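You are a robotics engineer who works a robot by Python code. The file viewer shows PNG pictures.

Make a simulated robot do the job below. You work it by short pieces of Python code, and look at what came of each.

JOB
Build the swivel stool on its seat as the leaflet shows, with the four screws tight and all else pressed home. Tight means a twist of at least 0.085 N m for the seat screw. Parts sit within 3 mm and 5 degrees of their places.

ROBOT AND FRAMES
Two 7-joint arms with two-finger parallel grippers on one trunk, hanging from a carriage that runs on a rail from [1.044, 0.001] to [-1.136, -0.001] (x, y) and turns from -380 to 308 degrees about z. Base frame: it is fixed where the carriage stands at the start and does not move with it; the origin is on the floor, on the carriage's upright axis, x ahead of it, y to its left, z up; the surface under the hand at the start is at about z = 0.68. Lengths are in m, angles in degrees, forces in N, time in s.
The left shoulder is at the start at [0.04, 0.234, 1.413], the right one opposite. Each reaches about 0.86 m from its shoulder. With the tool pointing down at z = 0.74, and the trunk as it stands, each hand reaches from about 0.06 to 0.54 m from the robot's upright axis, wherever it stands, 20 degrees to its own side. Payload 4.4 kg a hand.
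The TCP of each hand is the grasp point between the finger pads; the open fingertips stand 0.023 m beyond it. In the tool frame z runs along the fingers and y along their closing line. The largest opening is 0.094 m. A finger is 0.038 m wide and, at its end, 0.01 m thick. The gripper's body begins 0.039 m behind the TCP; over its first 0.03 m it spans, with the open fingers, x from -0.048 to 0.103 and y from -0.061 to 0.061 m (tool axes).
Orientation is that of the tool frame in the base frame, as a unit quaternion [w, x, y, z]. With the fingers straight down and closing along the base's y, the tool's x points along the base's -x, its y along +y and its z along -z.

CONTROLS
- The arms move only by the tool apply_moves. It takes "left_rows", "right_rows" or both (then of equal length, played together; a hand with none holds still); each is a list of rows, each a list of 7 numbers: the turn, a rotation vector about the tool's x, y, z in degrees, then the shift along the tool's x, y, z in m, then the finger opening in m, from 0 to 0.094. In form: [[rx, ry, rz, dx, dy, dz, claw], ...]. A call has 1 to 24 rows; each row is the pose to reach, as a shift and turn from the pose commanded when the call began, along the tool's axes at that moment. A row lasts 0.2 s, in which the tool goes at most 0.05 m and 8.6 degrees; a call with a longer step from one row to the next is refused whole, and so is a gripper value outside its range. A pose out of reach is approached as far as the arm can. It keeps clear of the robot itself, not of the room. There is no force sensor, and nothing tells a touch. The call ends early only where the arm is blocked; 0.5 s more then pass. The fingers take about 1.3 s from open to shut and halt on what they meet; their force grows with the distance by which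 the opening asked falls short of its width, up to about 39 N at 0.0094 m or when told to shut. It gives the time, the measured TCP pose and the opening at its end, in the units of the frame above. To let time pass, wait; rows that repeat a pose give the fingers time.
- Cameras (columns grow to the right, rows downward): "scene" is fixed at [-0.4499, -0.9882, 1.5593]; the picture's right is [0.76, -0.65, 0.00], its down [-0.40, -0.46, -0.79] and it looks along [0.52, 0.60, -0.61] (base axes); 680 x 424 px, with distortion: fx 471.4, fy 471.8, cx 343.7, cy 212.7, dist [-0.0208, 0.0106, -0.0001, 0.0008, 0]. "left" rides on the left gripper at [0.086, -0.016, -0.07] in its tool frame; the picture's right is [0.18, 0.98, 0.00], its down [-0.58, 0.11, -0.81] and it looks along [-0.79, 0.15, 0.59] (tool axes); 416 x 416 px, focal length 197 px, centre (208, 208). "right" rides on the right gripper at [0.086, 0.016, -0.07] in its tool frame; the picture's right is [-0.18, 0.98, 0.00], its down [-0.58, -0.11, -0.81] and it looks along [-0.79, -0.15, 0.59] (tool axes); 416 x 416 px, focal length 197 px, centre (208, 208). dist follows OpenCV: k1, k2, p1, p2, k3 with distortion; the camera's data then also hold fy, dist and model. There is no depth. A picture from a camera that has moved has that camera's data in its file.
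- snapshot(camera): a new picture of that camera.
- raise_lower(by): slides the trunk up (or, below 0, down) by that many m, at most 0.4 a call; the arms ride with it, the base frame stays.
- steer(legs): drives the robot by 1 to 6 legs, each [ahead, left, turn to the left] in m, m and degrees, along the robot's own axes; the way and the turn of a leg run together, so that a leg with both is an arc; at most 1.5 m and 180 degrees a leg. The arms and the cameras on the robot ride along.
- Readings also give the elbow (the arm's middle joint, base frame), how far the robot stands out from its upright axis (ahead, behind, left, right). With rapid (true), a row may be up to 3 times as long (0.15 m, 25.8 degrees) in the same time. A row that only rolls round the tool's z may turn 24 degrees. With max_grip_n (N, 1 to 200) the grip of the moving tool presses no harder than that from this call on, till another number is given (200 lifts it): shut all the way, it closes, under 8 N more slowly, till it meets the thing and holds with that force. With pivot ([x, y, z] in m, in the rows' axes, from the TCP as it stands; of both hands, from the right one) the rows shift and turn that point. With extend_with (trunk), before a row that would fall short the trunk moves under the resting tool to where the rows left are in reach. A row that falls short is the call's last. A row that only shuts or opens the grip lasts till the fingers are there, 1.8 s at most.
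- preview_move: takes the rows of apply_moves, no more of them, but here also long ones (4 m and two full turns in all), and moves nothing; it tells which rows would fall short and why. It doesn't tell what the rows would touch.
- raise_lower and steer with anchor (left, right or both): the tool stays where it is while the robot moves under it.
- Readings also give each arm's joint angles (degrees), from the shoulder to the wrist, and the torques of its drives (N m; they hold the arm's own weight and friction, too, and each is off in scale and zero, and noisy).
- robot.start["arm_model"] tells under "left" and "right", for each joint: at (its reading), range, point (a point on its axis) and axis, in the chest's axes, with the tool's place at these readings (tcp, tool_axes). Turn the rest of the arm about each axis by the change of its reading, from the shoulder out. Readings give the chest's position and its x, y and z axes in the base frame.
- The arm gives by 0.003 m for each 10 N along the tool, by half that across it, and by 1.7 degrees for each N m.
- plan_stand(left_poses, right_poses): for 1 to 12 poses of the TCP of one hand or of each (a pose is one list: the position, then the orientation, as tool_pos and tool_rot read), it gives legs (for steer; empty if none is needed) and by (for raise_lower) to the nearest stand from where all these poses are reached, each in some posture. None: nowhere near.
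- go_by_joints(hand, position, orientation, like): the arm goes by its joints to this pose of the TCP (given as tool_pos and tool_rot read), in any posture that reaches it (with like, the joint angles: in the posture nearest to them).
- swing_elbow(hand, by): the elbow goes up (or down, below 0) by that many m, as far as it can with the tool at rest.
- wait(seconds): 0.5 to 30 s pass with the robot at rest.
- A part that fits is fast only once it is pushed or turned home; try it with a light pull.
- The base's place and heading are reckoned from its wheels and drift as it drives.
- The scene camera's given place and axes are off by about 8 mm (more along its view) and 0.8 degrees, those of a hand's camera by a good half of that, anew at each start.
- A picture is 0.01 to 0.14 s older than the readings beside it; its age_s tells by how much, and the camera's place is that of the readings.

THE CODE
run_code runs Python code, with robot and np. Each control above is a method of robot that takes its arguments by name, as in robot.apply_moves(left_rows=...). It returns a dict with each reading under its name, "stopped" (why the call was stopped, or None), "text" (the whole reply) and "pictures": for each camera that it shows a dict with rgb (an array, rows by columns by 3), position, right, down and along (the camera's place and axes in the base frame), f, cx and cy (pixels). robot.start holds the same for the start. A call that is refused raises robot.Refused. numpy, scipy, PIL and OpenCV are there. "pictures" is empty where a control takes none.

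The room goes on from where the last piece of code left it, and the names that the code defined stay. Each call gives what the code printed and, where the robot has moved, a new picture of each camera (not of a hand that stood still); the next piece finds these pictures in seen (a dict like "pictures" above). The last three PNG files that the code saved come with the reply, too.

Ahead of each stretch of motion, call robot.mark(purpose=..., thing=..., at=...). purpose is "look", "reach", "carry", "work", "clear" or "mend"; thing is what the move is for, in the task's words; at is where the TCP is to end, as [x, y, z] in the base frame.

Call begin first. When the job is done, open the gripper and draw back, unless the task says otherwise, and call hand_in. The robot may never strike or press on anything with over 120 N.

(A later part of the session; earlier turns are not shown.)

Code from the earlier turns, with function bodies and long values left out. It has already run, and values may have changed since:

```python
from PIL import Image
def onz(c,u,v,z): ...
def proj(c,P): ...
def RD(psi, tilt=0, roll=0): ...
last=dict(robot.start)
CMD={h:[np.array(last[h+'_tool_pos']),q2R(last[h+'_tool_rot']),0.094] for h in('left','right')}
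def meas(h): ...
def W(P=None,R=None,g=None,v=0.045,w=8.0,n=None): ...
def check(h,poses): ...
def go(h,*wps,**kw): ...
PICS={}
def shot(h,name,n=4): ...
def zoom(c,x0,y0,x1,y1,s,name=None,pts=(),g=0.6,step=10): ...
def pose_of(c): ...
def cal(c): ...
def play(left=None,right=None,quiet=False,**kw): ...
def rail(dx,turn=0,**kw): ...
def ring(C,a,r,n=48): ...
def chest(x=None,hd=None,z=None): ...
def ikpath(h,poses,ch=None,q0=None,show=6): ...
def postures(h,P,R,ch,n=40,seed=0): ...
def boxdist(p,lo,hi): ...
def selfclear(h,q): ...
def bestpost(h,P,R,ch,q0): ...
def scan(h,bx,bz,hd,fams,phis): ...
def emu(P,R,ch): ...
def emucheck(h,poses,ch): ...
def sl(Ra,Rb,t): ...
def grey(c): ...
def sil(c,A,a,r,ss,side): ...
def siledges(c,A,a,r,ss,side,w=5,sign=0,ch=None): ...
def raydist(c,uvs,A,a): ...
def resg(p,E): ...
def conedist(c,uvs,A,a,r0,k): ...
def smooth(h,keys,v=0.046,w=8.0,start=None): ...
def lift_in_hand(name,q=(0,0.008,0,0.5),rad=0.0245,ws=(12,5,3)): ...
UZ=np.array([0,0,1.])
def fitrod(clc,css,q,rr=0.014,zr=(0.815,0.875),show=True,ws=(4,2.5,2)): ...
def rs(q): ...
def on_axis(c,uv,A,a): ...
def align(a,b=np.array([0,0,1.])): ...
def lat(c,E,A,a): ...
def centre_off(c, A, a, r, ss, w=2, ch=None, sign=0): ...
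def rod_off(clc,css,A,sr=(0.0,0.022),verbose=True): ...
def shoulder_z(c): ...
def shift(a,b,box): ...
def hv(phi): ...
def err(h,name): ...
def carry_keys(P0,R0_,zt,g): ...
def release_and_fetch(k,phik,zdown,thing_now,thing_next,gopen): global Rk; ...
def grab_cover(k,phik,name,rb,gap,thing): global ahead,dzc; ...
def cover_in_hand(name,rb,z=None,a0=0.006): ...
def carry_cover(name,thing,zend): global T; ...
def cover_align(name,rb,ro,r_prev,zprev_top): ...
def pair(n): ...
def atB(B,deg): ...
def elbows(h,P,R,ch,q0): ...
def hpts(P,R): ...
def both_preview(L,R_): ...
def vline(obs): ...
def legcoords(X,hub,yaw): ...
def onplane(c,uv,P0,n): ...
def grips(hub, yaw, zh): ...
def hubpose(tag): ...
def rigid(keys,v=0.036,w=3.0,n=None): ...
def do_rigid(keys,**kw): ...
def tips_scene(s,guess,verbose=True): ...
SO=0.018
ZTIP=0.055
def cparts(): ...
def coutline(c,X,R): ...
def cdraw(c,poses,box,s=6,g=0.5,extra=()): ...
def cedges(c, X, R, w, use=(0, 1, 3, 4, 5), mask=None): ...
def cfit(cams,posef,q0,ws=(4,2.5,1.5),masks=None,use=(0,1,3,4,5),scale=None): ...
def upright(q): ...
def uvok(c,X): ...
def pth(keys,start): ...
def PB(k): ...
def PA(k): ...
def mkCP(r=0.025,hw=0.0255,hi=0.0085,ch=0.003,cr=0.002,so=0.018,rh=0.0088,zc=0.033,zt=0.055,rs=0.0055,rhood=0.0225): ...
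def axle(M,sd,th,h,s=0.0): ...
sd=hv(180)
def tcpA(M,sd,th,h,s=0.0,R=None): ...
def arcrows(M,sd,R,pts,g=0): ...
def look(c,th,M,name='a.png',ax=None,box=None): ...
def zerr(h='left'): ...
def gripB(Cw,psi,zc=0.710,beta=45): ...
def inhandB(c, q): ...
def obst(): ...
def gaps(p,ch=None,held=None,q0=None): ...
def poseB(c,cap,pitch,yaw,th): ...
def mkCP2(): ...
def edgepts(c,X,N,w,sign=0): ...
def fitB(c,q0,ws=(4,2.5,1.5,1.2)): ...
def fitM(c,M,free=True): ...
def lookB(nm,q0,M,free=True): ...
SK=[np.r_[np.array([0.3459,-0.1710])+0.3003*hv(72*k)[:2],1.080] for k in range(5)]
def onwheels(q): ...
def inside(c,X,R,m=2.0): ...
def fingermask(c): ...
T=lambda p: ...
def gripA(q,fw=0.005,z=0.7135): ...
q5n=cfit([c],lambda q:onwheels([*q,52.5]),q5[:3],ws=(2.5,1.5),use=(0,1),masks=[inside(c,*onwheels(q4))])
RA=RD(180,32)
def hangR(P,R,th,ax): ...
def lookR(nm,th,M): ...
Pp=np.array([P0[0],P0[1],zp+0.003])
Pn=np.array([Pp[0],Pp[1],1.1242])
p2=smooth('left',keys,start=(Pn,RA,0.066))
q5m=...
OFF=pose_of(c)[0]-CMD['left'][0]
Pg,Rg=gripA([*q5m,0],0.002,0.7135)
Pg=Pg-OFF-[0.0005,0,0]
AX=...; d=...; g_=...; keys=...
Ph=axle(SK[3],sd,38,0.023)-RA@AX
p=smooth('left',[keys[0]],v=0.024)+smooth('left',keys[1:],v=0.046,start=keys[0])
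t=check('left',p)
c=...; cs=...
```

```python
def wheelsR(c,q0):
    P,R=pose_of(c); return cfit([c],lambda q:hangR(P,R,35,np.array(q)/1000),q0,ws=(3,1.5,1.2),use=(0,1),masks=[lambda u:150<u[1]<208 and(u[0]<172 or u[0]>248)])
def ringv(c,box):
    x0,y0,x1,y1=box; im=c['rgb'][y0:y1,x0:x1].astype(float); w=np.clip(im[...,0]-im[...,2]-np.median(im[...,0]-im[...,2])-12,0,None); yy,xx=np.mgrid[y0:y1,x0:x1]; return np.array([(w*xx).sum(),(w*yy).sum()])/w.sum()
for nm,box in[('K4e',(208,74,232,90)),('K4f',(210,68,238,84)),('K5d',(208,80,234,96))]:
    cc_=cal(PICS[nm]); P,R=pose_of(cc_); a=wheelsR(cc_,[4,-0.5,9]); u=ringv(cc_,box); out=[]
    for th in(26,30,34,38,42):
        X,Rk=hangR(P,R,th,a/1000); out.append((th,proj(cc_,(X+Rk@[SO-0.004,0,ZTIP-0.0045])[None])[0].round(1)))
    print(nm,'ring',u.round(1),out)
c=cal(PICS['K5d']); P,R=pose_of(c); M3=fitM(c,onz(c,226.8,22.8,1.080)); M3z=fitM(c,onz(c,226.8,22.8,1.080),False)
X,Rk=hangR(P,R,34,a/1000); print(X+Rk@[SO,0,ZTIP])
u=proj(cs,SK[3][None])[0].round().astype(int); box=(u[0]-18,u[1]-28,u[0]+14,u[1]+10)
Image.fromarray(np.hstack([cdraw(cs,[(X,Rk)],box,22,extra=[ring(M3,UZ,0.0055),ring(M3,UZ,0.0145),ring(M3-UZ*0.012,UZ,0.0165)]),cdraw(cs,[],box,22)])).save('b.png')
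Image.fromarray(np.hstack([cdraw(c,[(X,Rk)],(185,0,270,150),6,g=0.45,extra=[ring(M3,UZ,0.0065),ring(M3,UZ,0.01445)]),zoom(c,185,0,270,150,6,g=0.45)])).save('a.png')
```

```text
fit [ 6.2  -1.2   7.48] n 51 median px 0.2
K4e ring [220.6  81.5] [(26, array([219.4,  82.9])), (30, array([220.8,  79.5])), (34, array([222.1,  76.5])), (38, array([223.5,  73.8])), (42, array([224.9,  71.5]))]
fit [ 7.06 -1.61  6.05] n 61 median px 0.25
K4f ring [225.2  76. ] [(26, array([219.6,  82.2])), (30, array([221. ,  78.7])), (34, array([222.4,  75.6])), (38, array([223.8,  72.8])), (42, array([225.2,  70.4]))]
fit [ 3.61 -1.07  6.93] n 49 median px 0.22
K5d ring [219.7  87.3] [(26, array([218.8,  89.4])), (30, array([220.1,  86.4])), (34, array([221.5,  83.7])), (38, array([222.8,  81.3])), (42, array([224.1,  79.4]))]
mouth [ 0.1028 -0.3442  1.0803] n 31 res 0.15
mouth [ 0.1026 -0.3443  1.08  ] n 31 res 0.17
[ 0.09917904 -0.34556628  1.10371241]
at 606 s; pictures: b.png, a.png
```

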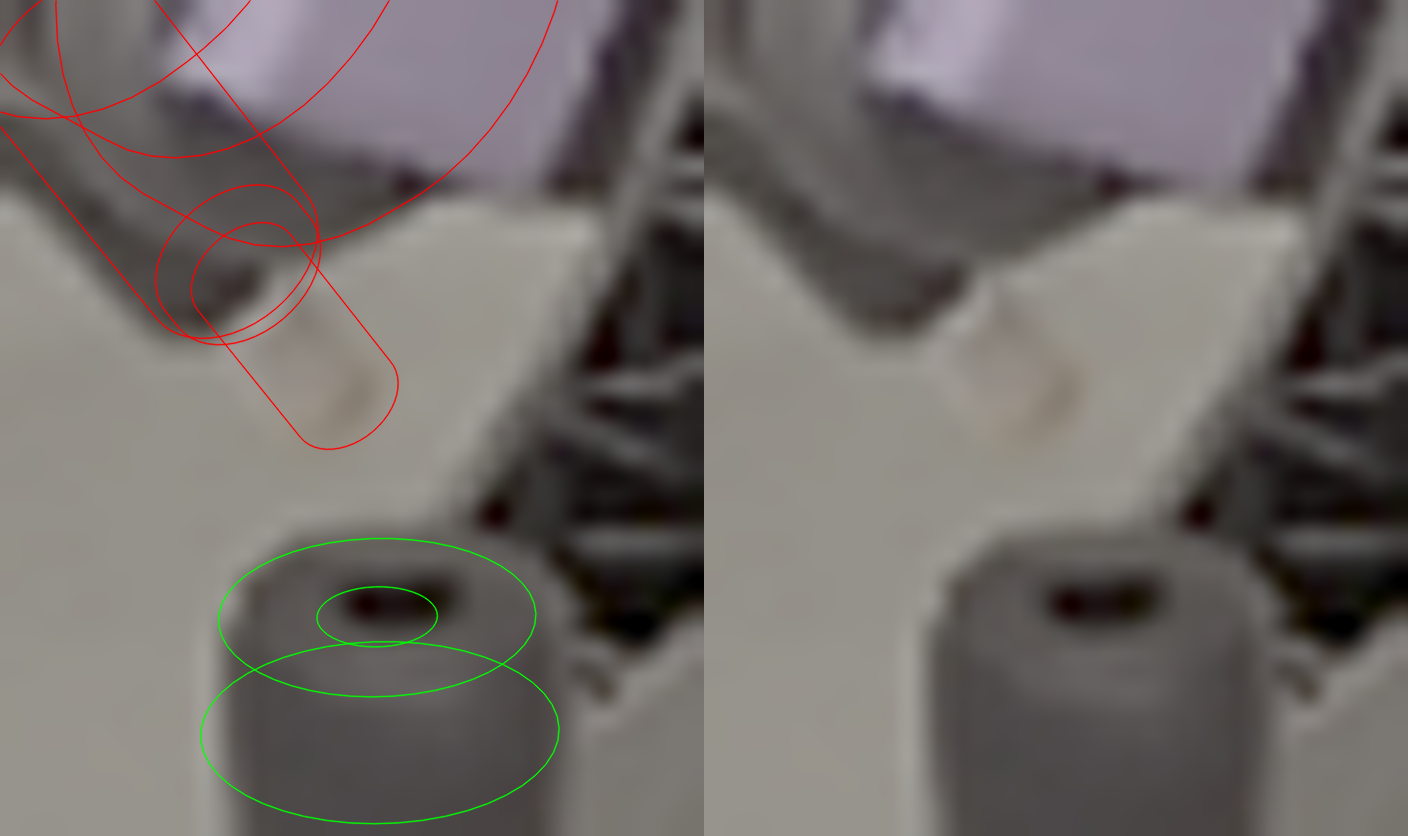

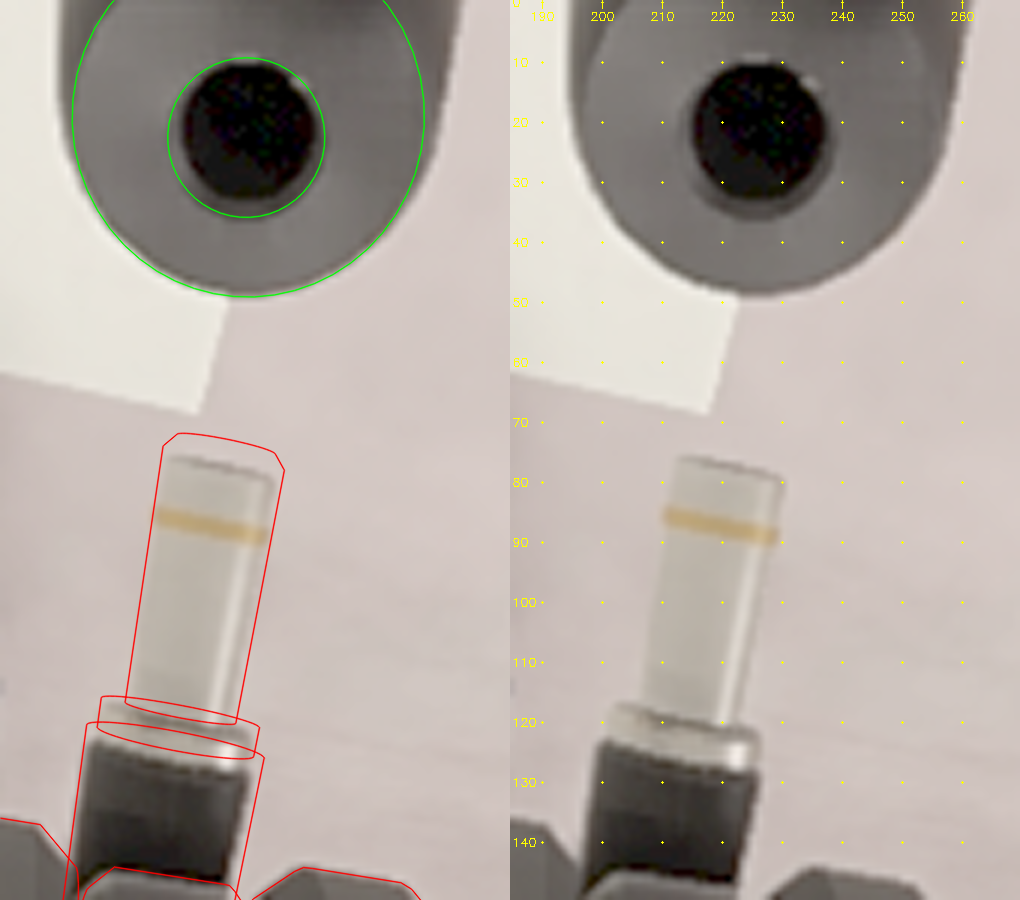

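```python
AX=np.array([0.0028,-0.0009,0.0090]); M3=np.array([0.1054,-0.3442,1.0806]); OFF=P-CMD['left'][0]; print(OFF*1000)
p=arcrows(M3,sd,RA,[(35,15,-1.5),(35,8,1.0),(35,4,1.5),(35.5,1.5,1.6),(38,0.2,1.6),(41,-0.9,1.6),(42,-1.6,1.8)]); print(((p[0][0]-CMD['left'][0])*1000).round(1),check('left',p))
robot.mark(purpose='carry',thing='caster 5',at=list(map(float,p[-1][0])))
play(left=p); c=lookR('K5e',42,M3)
```

```text
[-1.40495954 -0.39056164 -0.74073947]
[ 5.5  1.5 -7.1] every row is in reach
left t 608.5 P [ 0.0887 -0.345   1.1423] err mm [ 1.1 -0.3  0.5] rot err [0.   0.27 0.  ] g 0.0484
   q [71.5, -2.2, -102.5, 100.7, 64.2, -50.6, 9.8] tau [18.7, -2.61, 11.75, 1.36, 0.04, 0.64, -0.04] elbow [0.4977, -0.3566, 1.3317]
K5e cam-derived TCP - cmd [-1.   1.8  0.2] [0.11 0.18 0.23]
mouth [ 0.1015 -0.3437  1.0805] n 28 res 0.08
tip-M [ 2.5  0.1 -0.8]
at 609 s; pictures: scene, left, a.png, b.png
```

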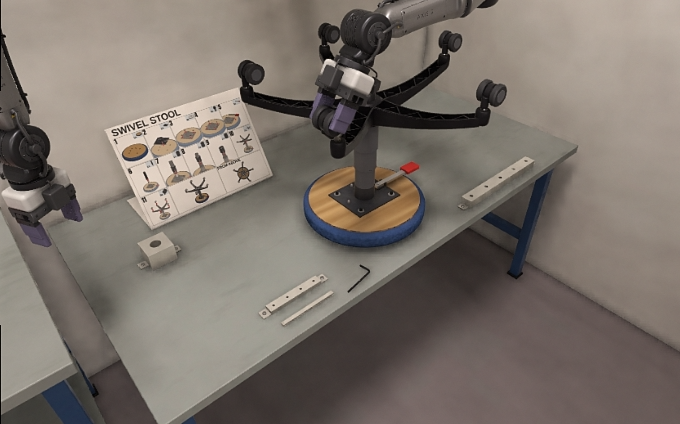

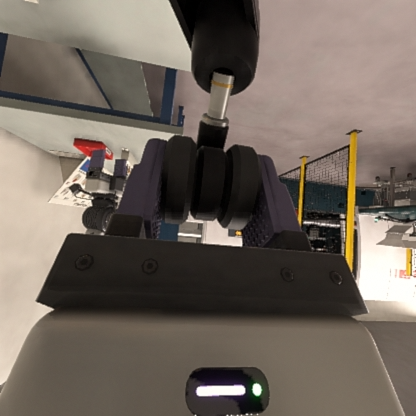

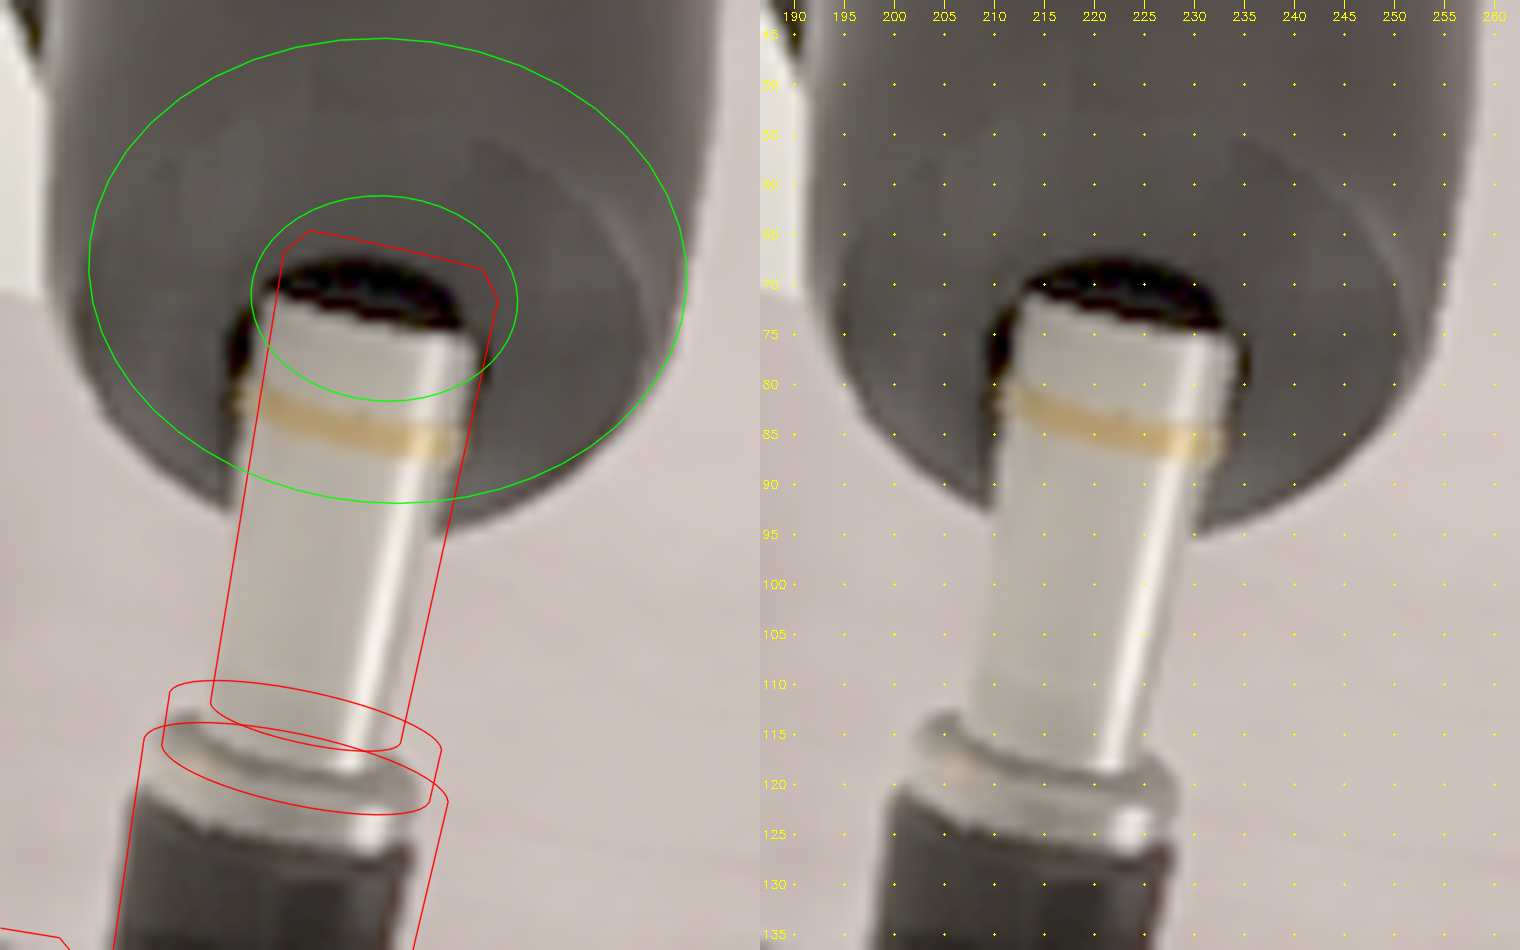

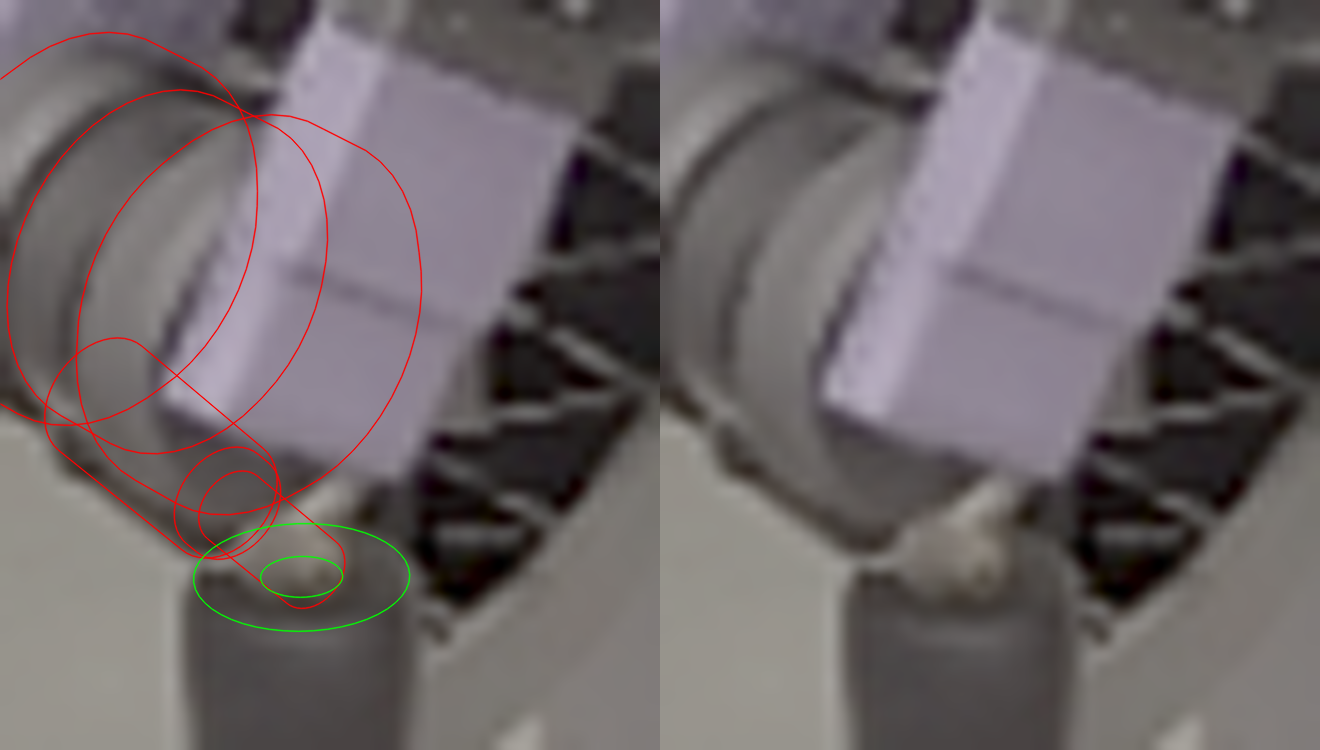

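```python
P,R=pose_of(c); OFF=P-CMD['left'][0]; e0=zerr(); M3=np.array([0.1047,-0.3441,1.0811]); print(OFF*1000)
p=arcrows(M3,sd,RA,[(39,-2.2,1.9),(34,-2.8,1.7),(27,-3.2,1.2),(20,-3.8,0.8),(13,-4.7,0.5),(8,-6.2,0.2),(4,-8.0,0)])
print(((p[0][0]-CMD['left'][0])*1000).round(1),check('left',p)); robot.mark(purpose='work',thing='caster 5',at=list(map(float,tcpA(M3,sd,0,-0.021,0,RA))))
play(left=p); e=zerr(); print(e0,e)
if e[2]-e0[2]<2.2:
    play(left=arcrows(M3,sd,RA,[(1.5,-11,0),(0.5,-15,0),(0,-19,0),(0,-21.5,0)])); c=lookR('K5f',0,M3)
else: c=lookR('K5f',4,M3)
```

```text
[-0.69965654 -0.30916425  0.03950885]
[1.5 0.  0.3] every row is in reach
left t 610.3 P [ 0.122  -0.3445  1.1455] err mm [0.1 0.2 7.2] rot err [ 0.19  0.77 -0.17] g 0.0484
   q [72.1, 3.1, -102.4, 105.7, 64.2, -50.1, 9.0] tau [15.36, 0.13, 4.49, -1.28, -0.33, -0.71, -0.15] elbow [0.5338, -0.3544, 1.3346]
[ 1.12587824 -0.29056164  0.52573741] [0.08605791 0.19083575 7.20166276]
K5f cam-derived TCP - cmd [-1.1 -0.9  7.1] [0.22 0.68 0.01]
mouth [ 0.1008 -0.3449  1.0792] n 31 res 0.13
tip-M [-0.9 -0.1 -1.2]
at 610 s; pictures: scene, left, a.png, b.png
```

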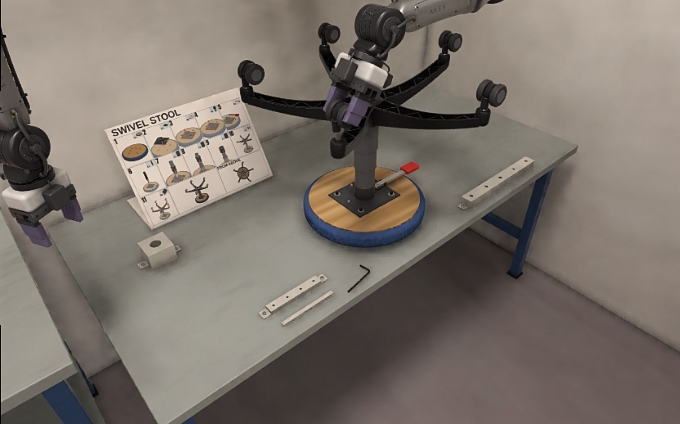

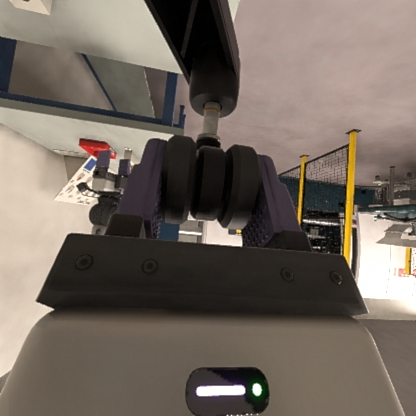

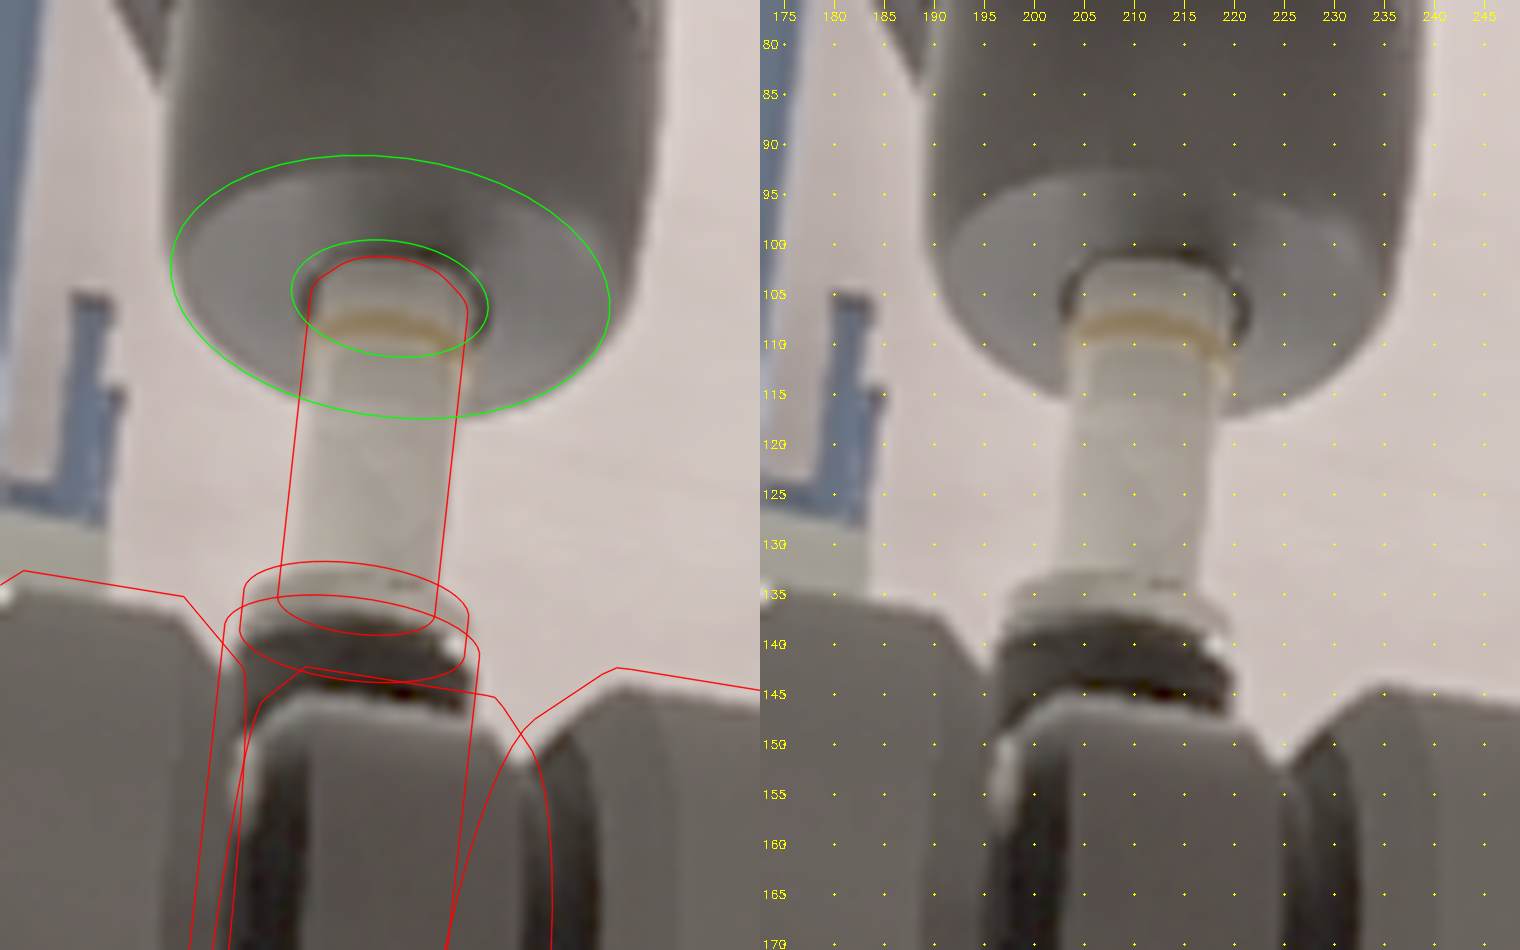

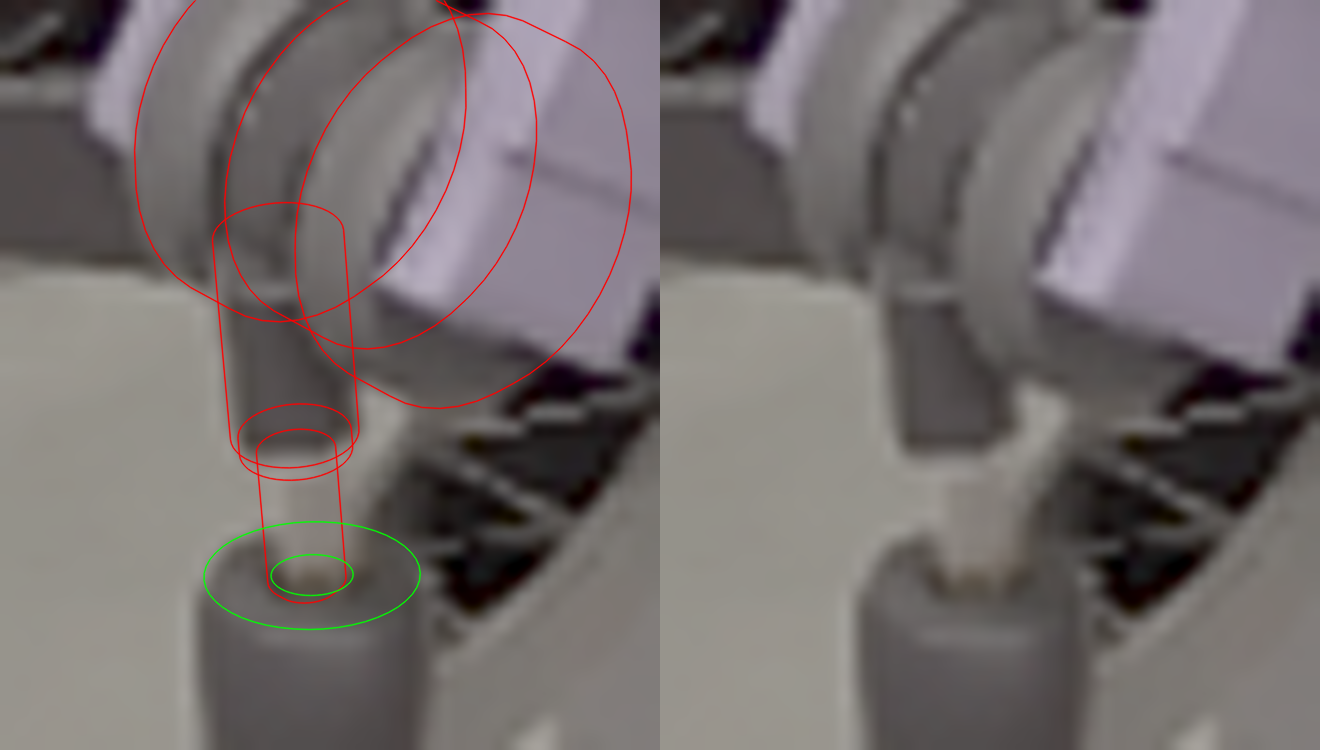

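```python
M3=np.array([0.1045,-0.3442,1.0794])
p=arcrows(M3,sd,RA,[(6,-2.0,1.0),(13,-2.0,1.0),(21,-2.7,1.0),(28,-3.3,1.2)]); print(((p[0][0]-CMD['left'][0])*1000).round(1),check('left',p))
robot.mark(purpose='mend',thing='caster 5',at=list(map(float,p[-1][0])))
play(left=p); c=lookR('K5g',28,M3)
```

```text
[-1.2 -0.1  4.8] every row is in reach
left t 611.5 P [ 0.0987 -0.3453  1.1429] err mm [-0.2 -0.5  0.7] rot err [0.25 0.27 0.05] g 0.0484
   q [71.5, -0.5, -102.1, 102.2, 64.5, -50.9, 9.2] tau [19.09, -3.08, 11.25, 0.39, -0.47, 0.48, -0.02] elbow [0.5084, -0.3576, 1.3319]
K5g cam-derived TCP - cmd [-1.1  0.3  1.4] [0.22 0.08 0.05]
mouth [ 0.1071 -0.3429  1.083 ] n 25 res 0.27
tip-M [ 0.2 -0.3 -2.9]
at 612 s; pictures: scene, left, a.png, b.png
```

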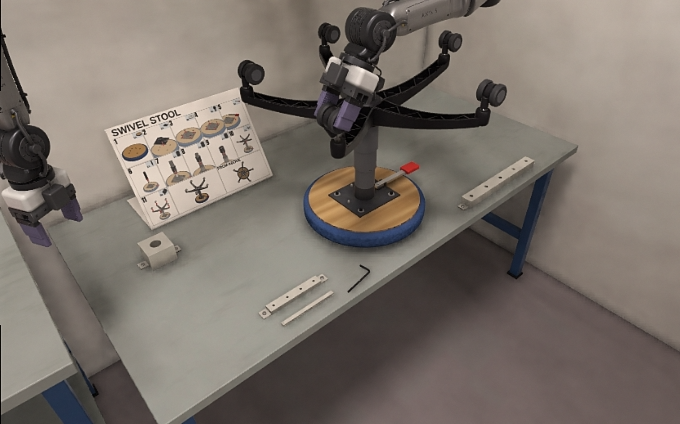

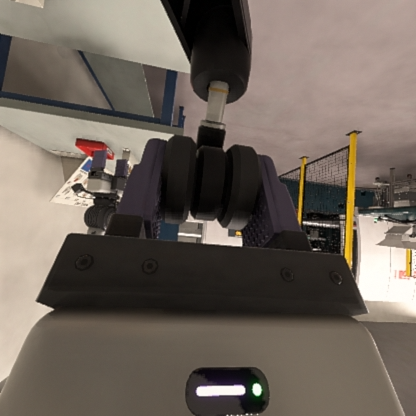

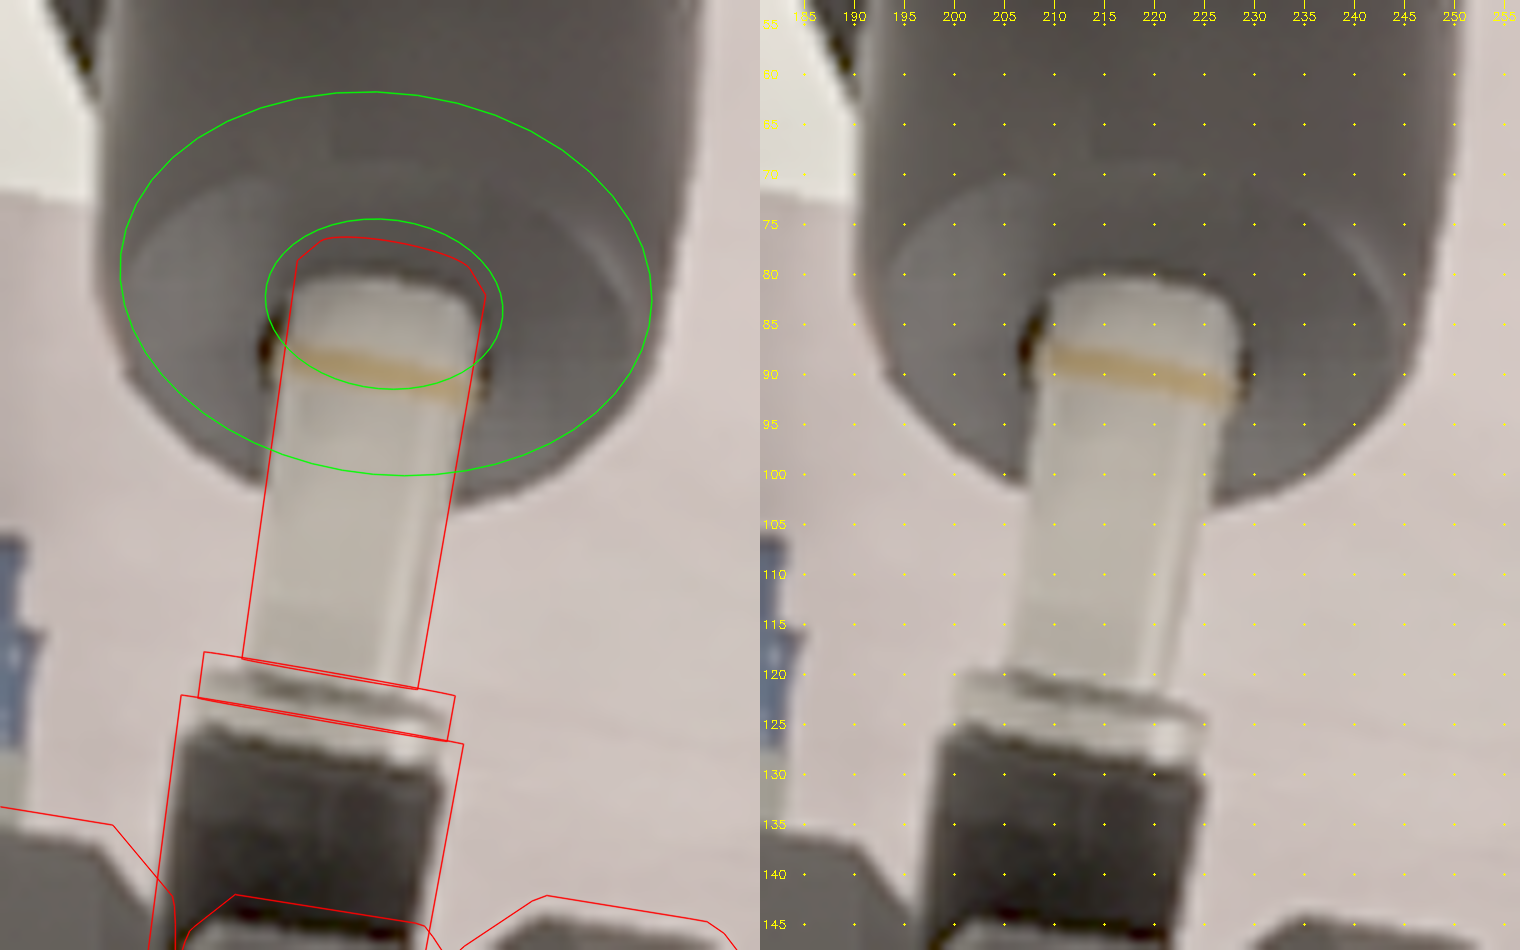

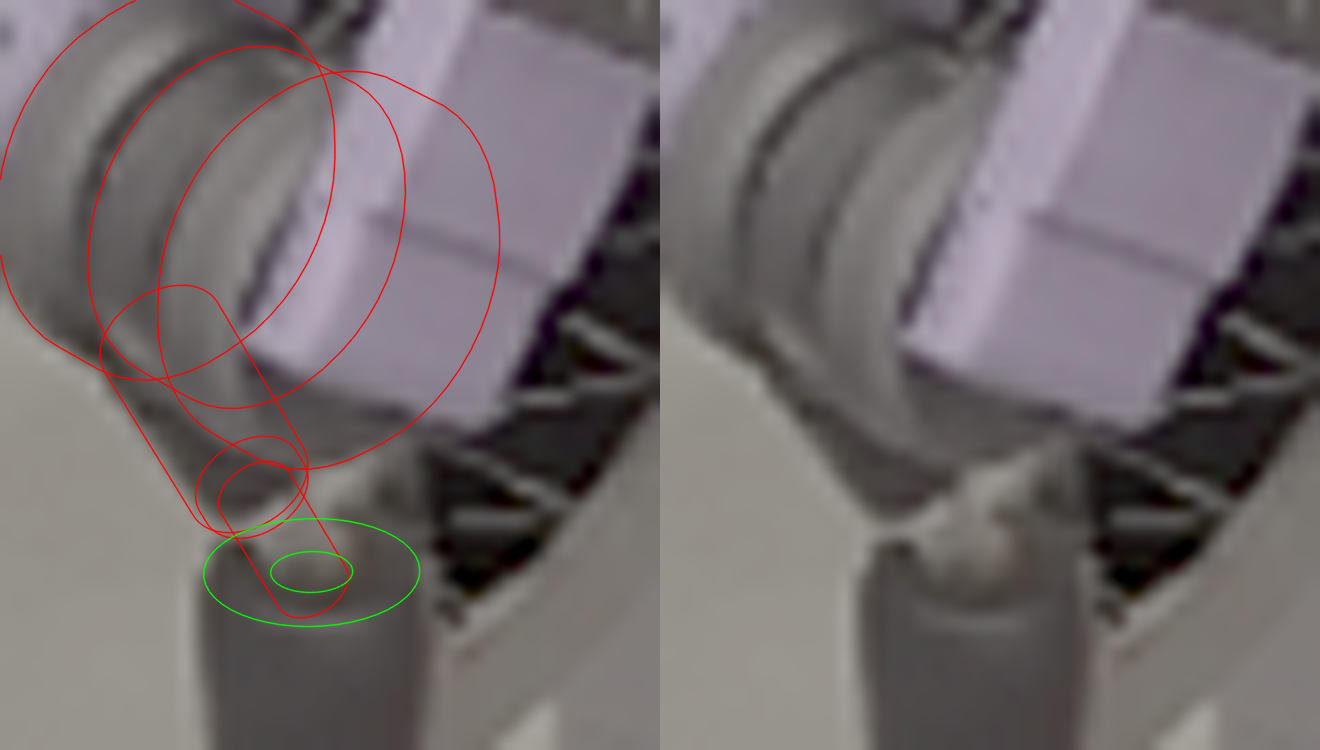

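```python
e0=zerr()
p=arcrows(M3,sd,RA,[(24,-4.2,0.9),(18,-5.2,0.6),(12,-6.3,0.3),(7,-7.6,0.1),(3.5,-9,0)]); print(check('left',p))
robot.mark(purpose='work',thing='caster 5',at=list(map(float,tcpA(M3,sd,0,-0.021,0,RA))))
play(left=p); e=zerr(); print(e0,e)
if e[2]-e0[2]<2.2:
    play(left=arcrows(M3,sd,RA,[(1.2,-12,0),(0.3,-16,0),(0,-19,0),(0,-21,0)])); c=lookR('K5h',0,M3)
else: c=lookR('K5h',4,M3)
```

```text
every row is in reach
left t 612.9 P [ 0.1211 -0.3432  1.1363] err mm [-1.1  1.6  0.8] rot err [-0.08 -0.2   0.14] g 0.0484
   q [71.7, 2.6, -103.5, 105.0, 63.3, -50.1, 9.5] tau [18.46, -2.99, 11.92, 2.18, 0.0, 0.71, -0.03] elbow [0.5268, -0.3531, 1.3317]
[-0.16651596 -0.50916425  0.71069631] [-1.10315194  1.59083575  0.82701442]
left t 614.0 P [ 0.1286 -0.3438  1.1259] err mm [3.  1.  3.4] rot err [-0.   -0.09  0.  ] g 0.0484
   q [70.8, 3.4, -104.1, 104.6, 62.7, -49.2, 8.6] tau [17.84, -2.76, 10.38, 1.09, -0.13, 0.57, -0.01] elbow [0.5339, -0.3536, 1.3257]
K5h cam-derived TCP - cmd [2.3 0.6 3.3] [-0.1  -0.19  0.18]
mouth [ 0.101  -0.3443  1.0781] n 25 res 0.24
tip-M [  2.2   0.6 -18.1]
at 614 s; pictures: scene, left, a.png, b.png
```

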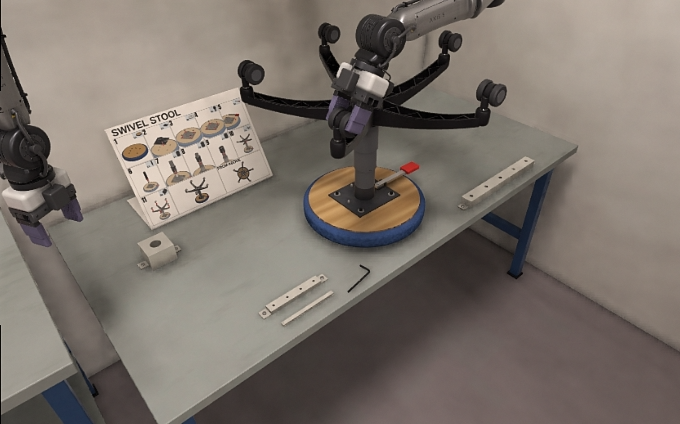

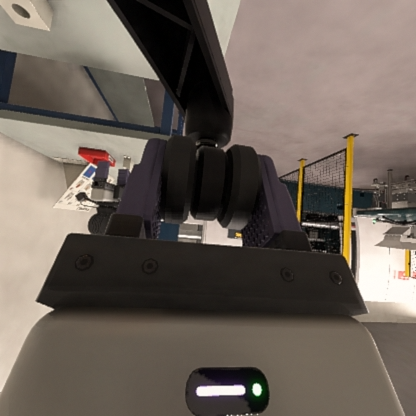

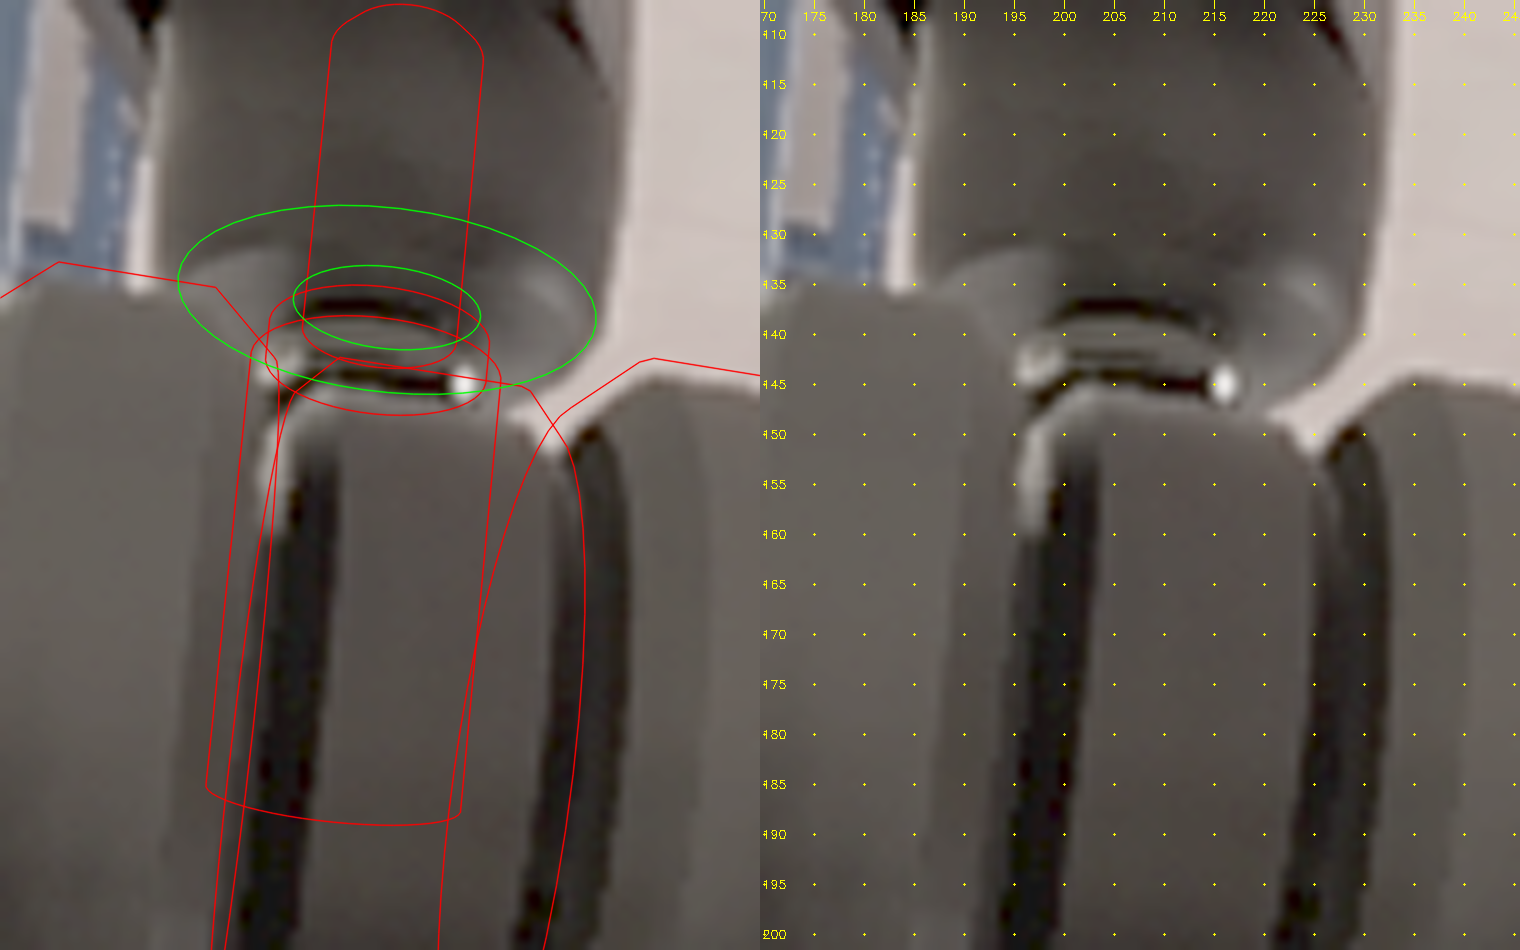

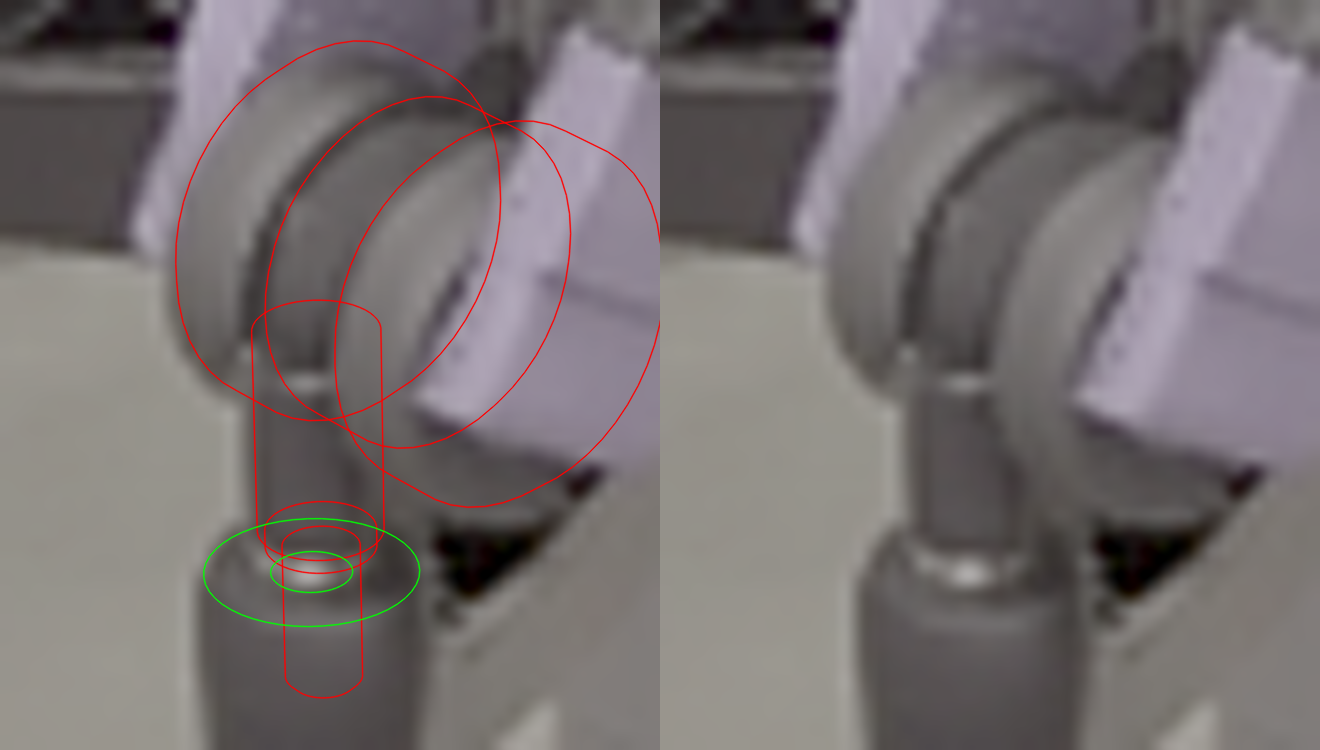

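```python
P0=CMD['left'][0]+[0.001,0.0004,0]
robot.mark(purpose='work',thing='caster 5',at=list(map(float,P0-UZ*0.001)))
play(left=[(P0+[0,0,-0.003],RA,0),(P0+[0,0,-0.006],RA,0),(P0+[0,0,-0.0075],RA,0)])
shot('left','K5i',6); zp=meas('left')[0][2]
shot('scene','sK5i',6); print([np.round(shift(PICS['sK5d'],PICS['sK5i'],b),2) for b in[(235,55,270,100),(470,78,508,128),(435,28,465,70)]])
print('boss moved toward the wheels',shift(PICS['K5h'],PICS['K5i'],(175,70,240,120)))
if zerr()[2]>7 and zp<1.1252:
    Pp=np.array([P0[0],P0[1],zp+0.003])
    play(left=[((CMD['left'][0]+Pp)/2,RA,0),(Pp,RA,0)])
shot('left','K5j',6); print('boss',shift(PICS['K5i'],PICS['K5j'],(175,70,240,120)))
Image.fromarray(np.hstack([zoom(cal(PICS[k]),185,120,240,160,10,g=0.4,step=5) for k in('K5h','K5i','K5j')])).save('a.png')
```

```text
left t 614.9 P [ 0.1276 -0.3443  1.1247] err mm [1.  0.1 9.7] rot err [0.   0.27 0.  ] g 0.0484
   q [70.5, 3.7, -104.2, 104.6, 62.5, -48.8, 8.4] tau [13.64, -0.86, 4.6, -1.44, -0.24, -0.54, -0.18] elbow [0.5363, -0.3519, 1.327]
K5i cam-derived TCP - cmd [ 1.1 -0.5  8.5] [0.07 0.3  0.  ]
[array([-0.09,  0.16], dtype=float32), array([-0.01,  0.18], dtype=float32), array([ 0.01, -0.12], dtype=float32)]
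boss moved toward the wheels [0.16822247 1.5510708 ]
left t 615.5 P [ 0.129  -0.3435  1.124 ] err mm [ 2.4  0.9 -3.7] rot err [-0.08 -0.42  0.14] g 0.0484
   q [70.8, 3.5, -104.1, 104.8, 62.7, -49.6, 8.7] tau [21.55, -5.16, 15.73, 4.12, 0.21, 1.43, 0.1] elbow [0.5324, -0.3516, 1.3255]
K5j cam-derived TCP - cmd [ 1.6  0.4 -2.8] [ 0.   -0.53  0.07]
boss [-0.21054946  0.8015984 ]
at 616 s; pictures: scene, a.png
```

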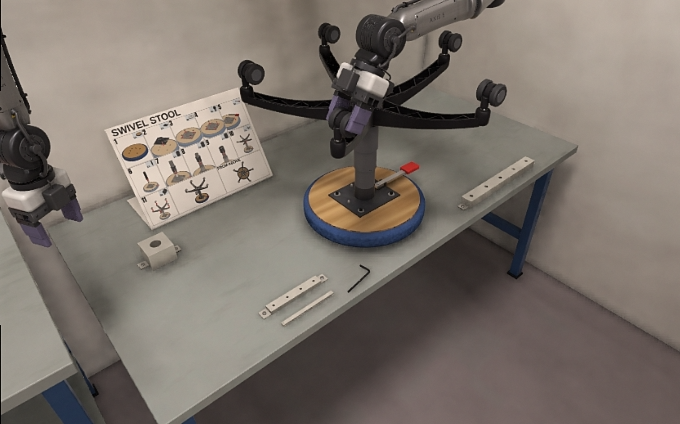

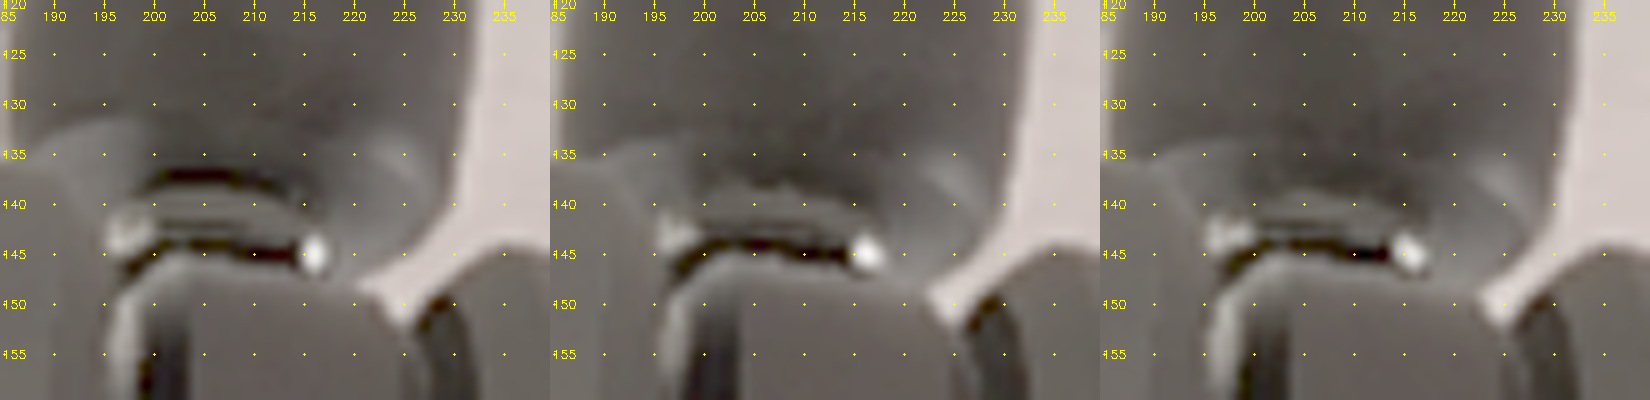

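```python
DONE=[0,1,2,3,4]
Pn=np.array([Pp[0]+0.001,Pp[1],1.1232]); Pe=np.array([0.21,-0.43,1.27])
keys=[(Pn-RA[:,2]*0.055+UZ*0.012,RA,0.07),(Pe,RD(180,25),0.08)]
p2=smooth('left',keys,v=0.04,start=(Pn,RA,0.068)); t=check('left',p2); g_,o=gaps(p2); print(len(p2),t,g_)
if t.startswith('every'):
    robot.mark(purpose='clear',thing='caster 5',at=list(map(float,Pe)))
    play(left=[(Pn,RA,0.068)],quiet=True); print(last['left_gripper_width'])
    if last['left_gripper_width']>0.06: play(left=p2)
cs=cal(shot('scene','sEnd',12)); cl=cal(shot('left','lEnd',6))
Image.fromarray(zoom(cs,225,10,520,260,5,g=0.6,step=50)).save('a.png')
Image.fromarray(zoom(cs,300,130,435,255,10,g=0.6,step=50)).save('b.png')
```

```text
6 every row is in reach [ 23  42  67  85 103 123]
0.0677
left t 618.6 P [ 0.211  -0.4305  1.2721] err mm [ 1.  -0.5  2.1] rot err [-0.09 -0.29  0.14] g 0.0833
   q [88.5, 13.0, -94.1, 105.2, 90.5, -61.6, -7.3] tau [21.73, -0.74, 12.07, -0.46, 0.01, 0.43, -0.03] elbow [0.5971, -0.3622, 1.4434]
lEnd cam-derived TCP - cmd [1.7 0.4 1.8] [ 0.06 -0.31  0.07]
at 619 s; pictures: scene, left, a.png, b.png
```

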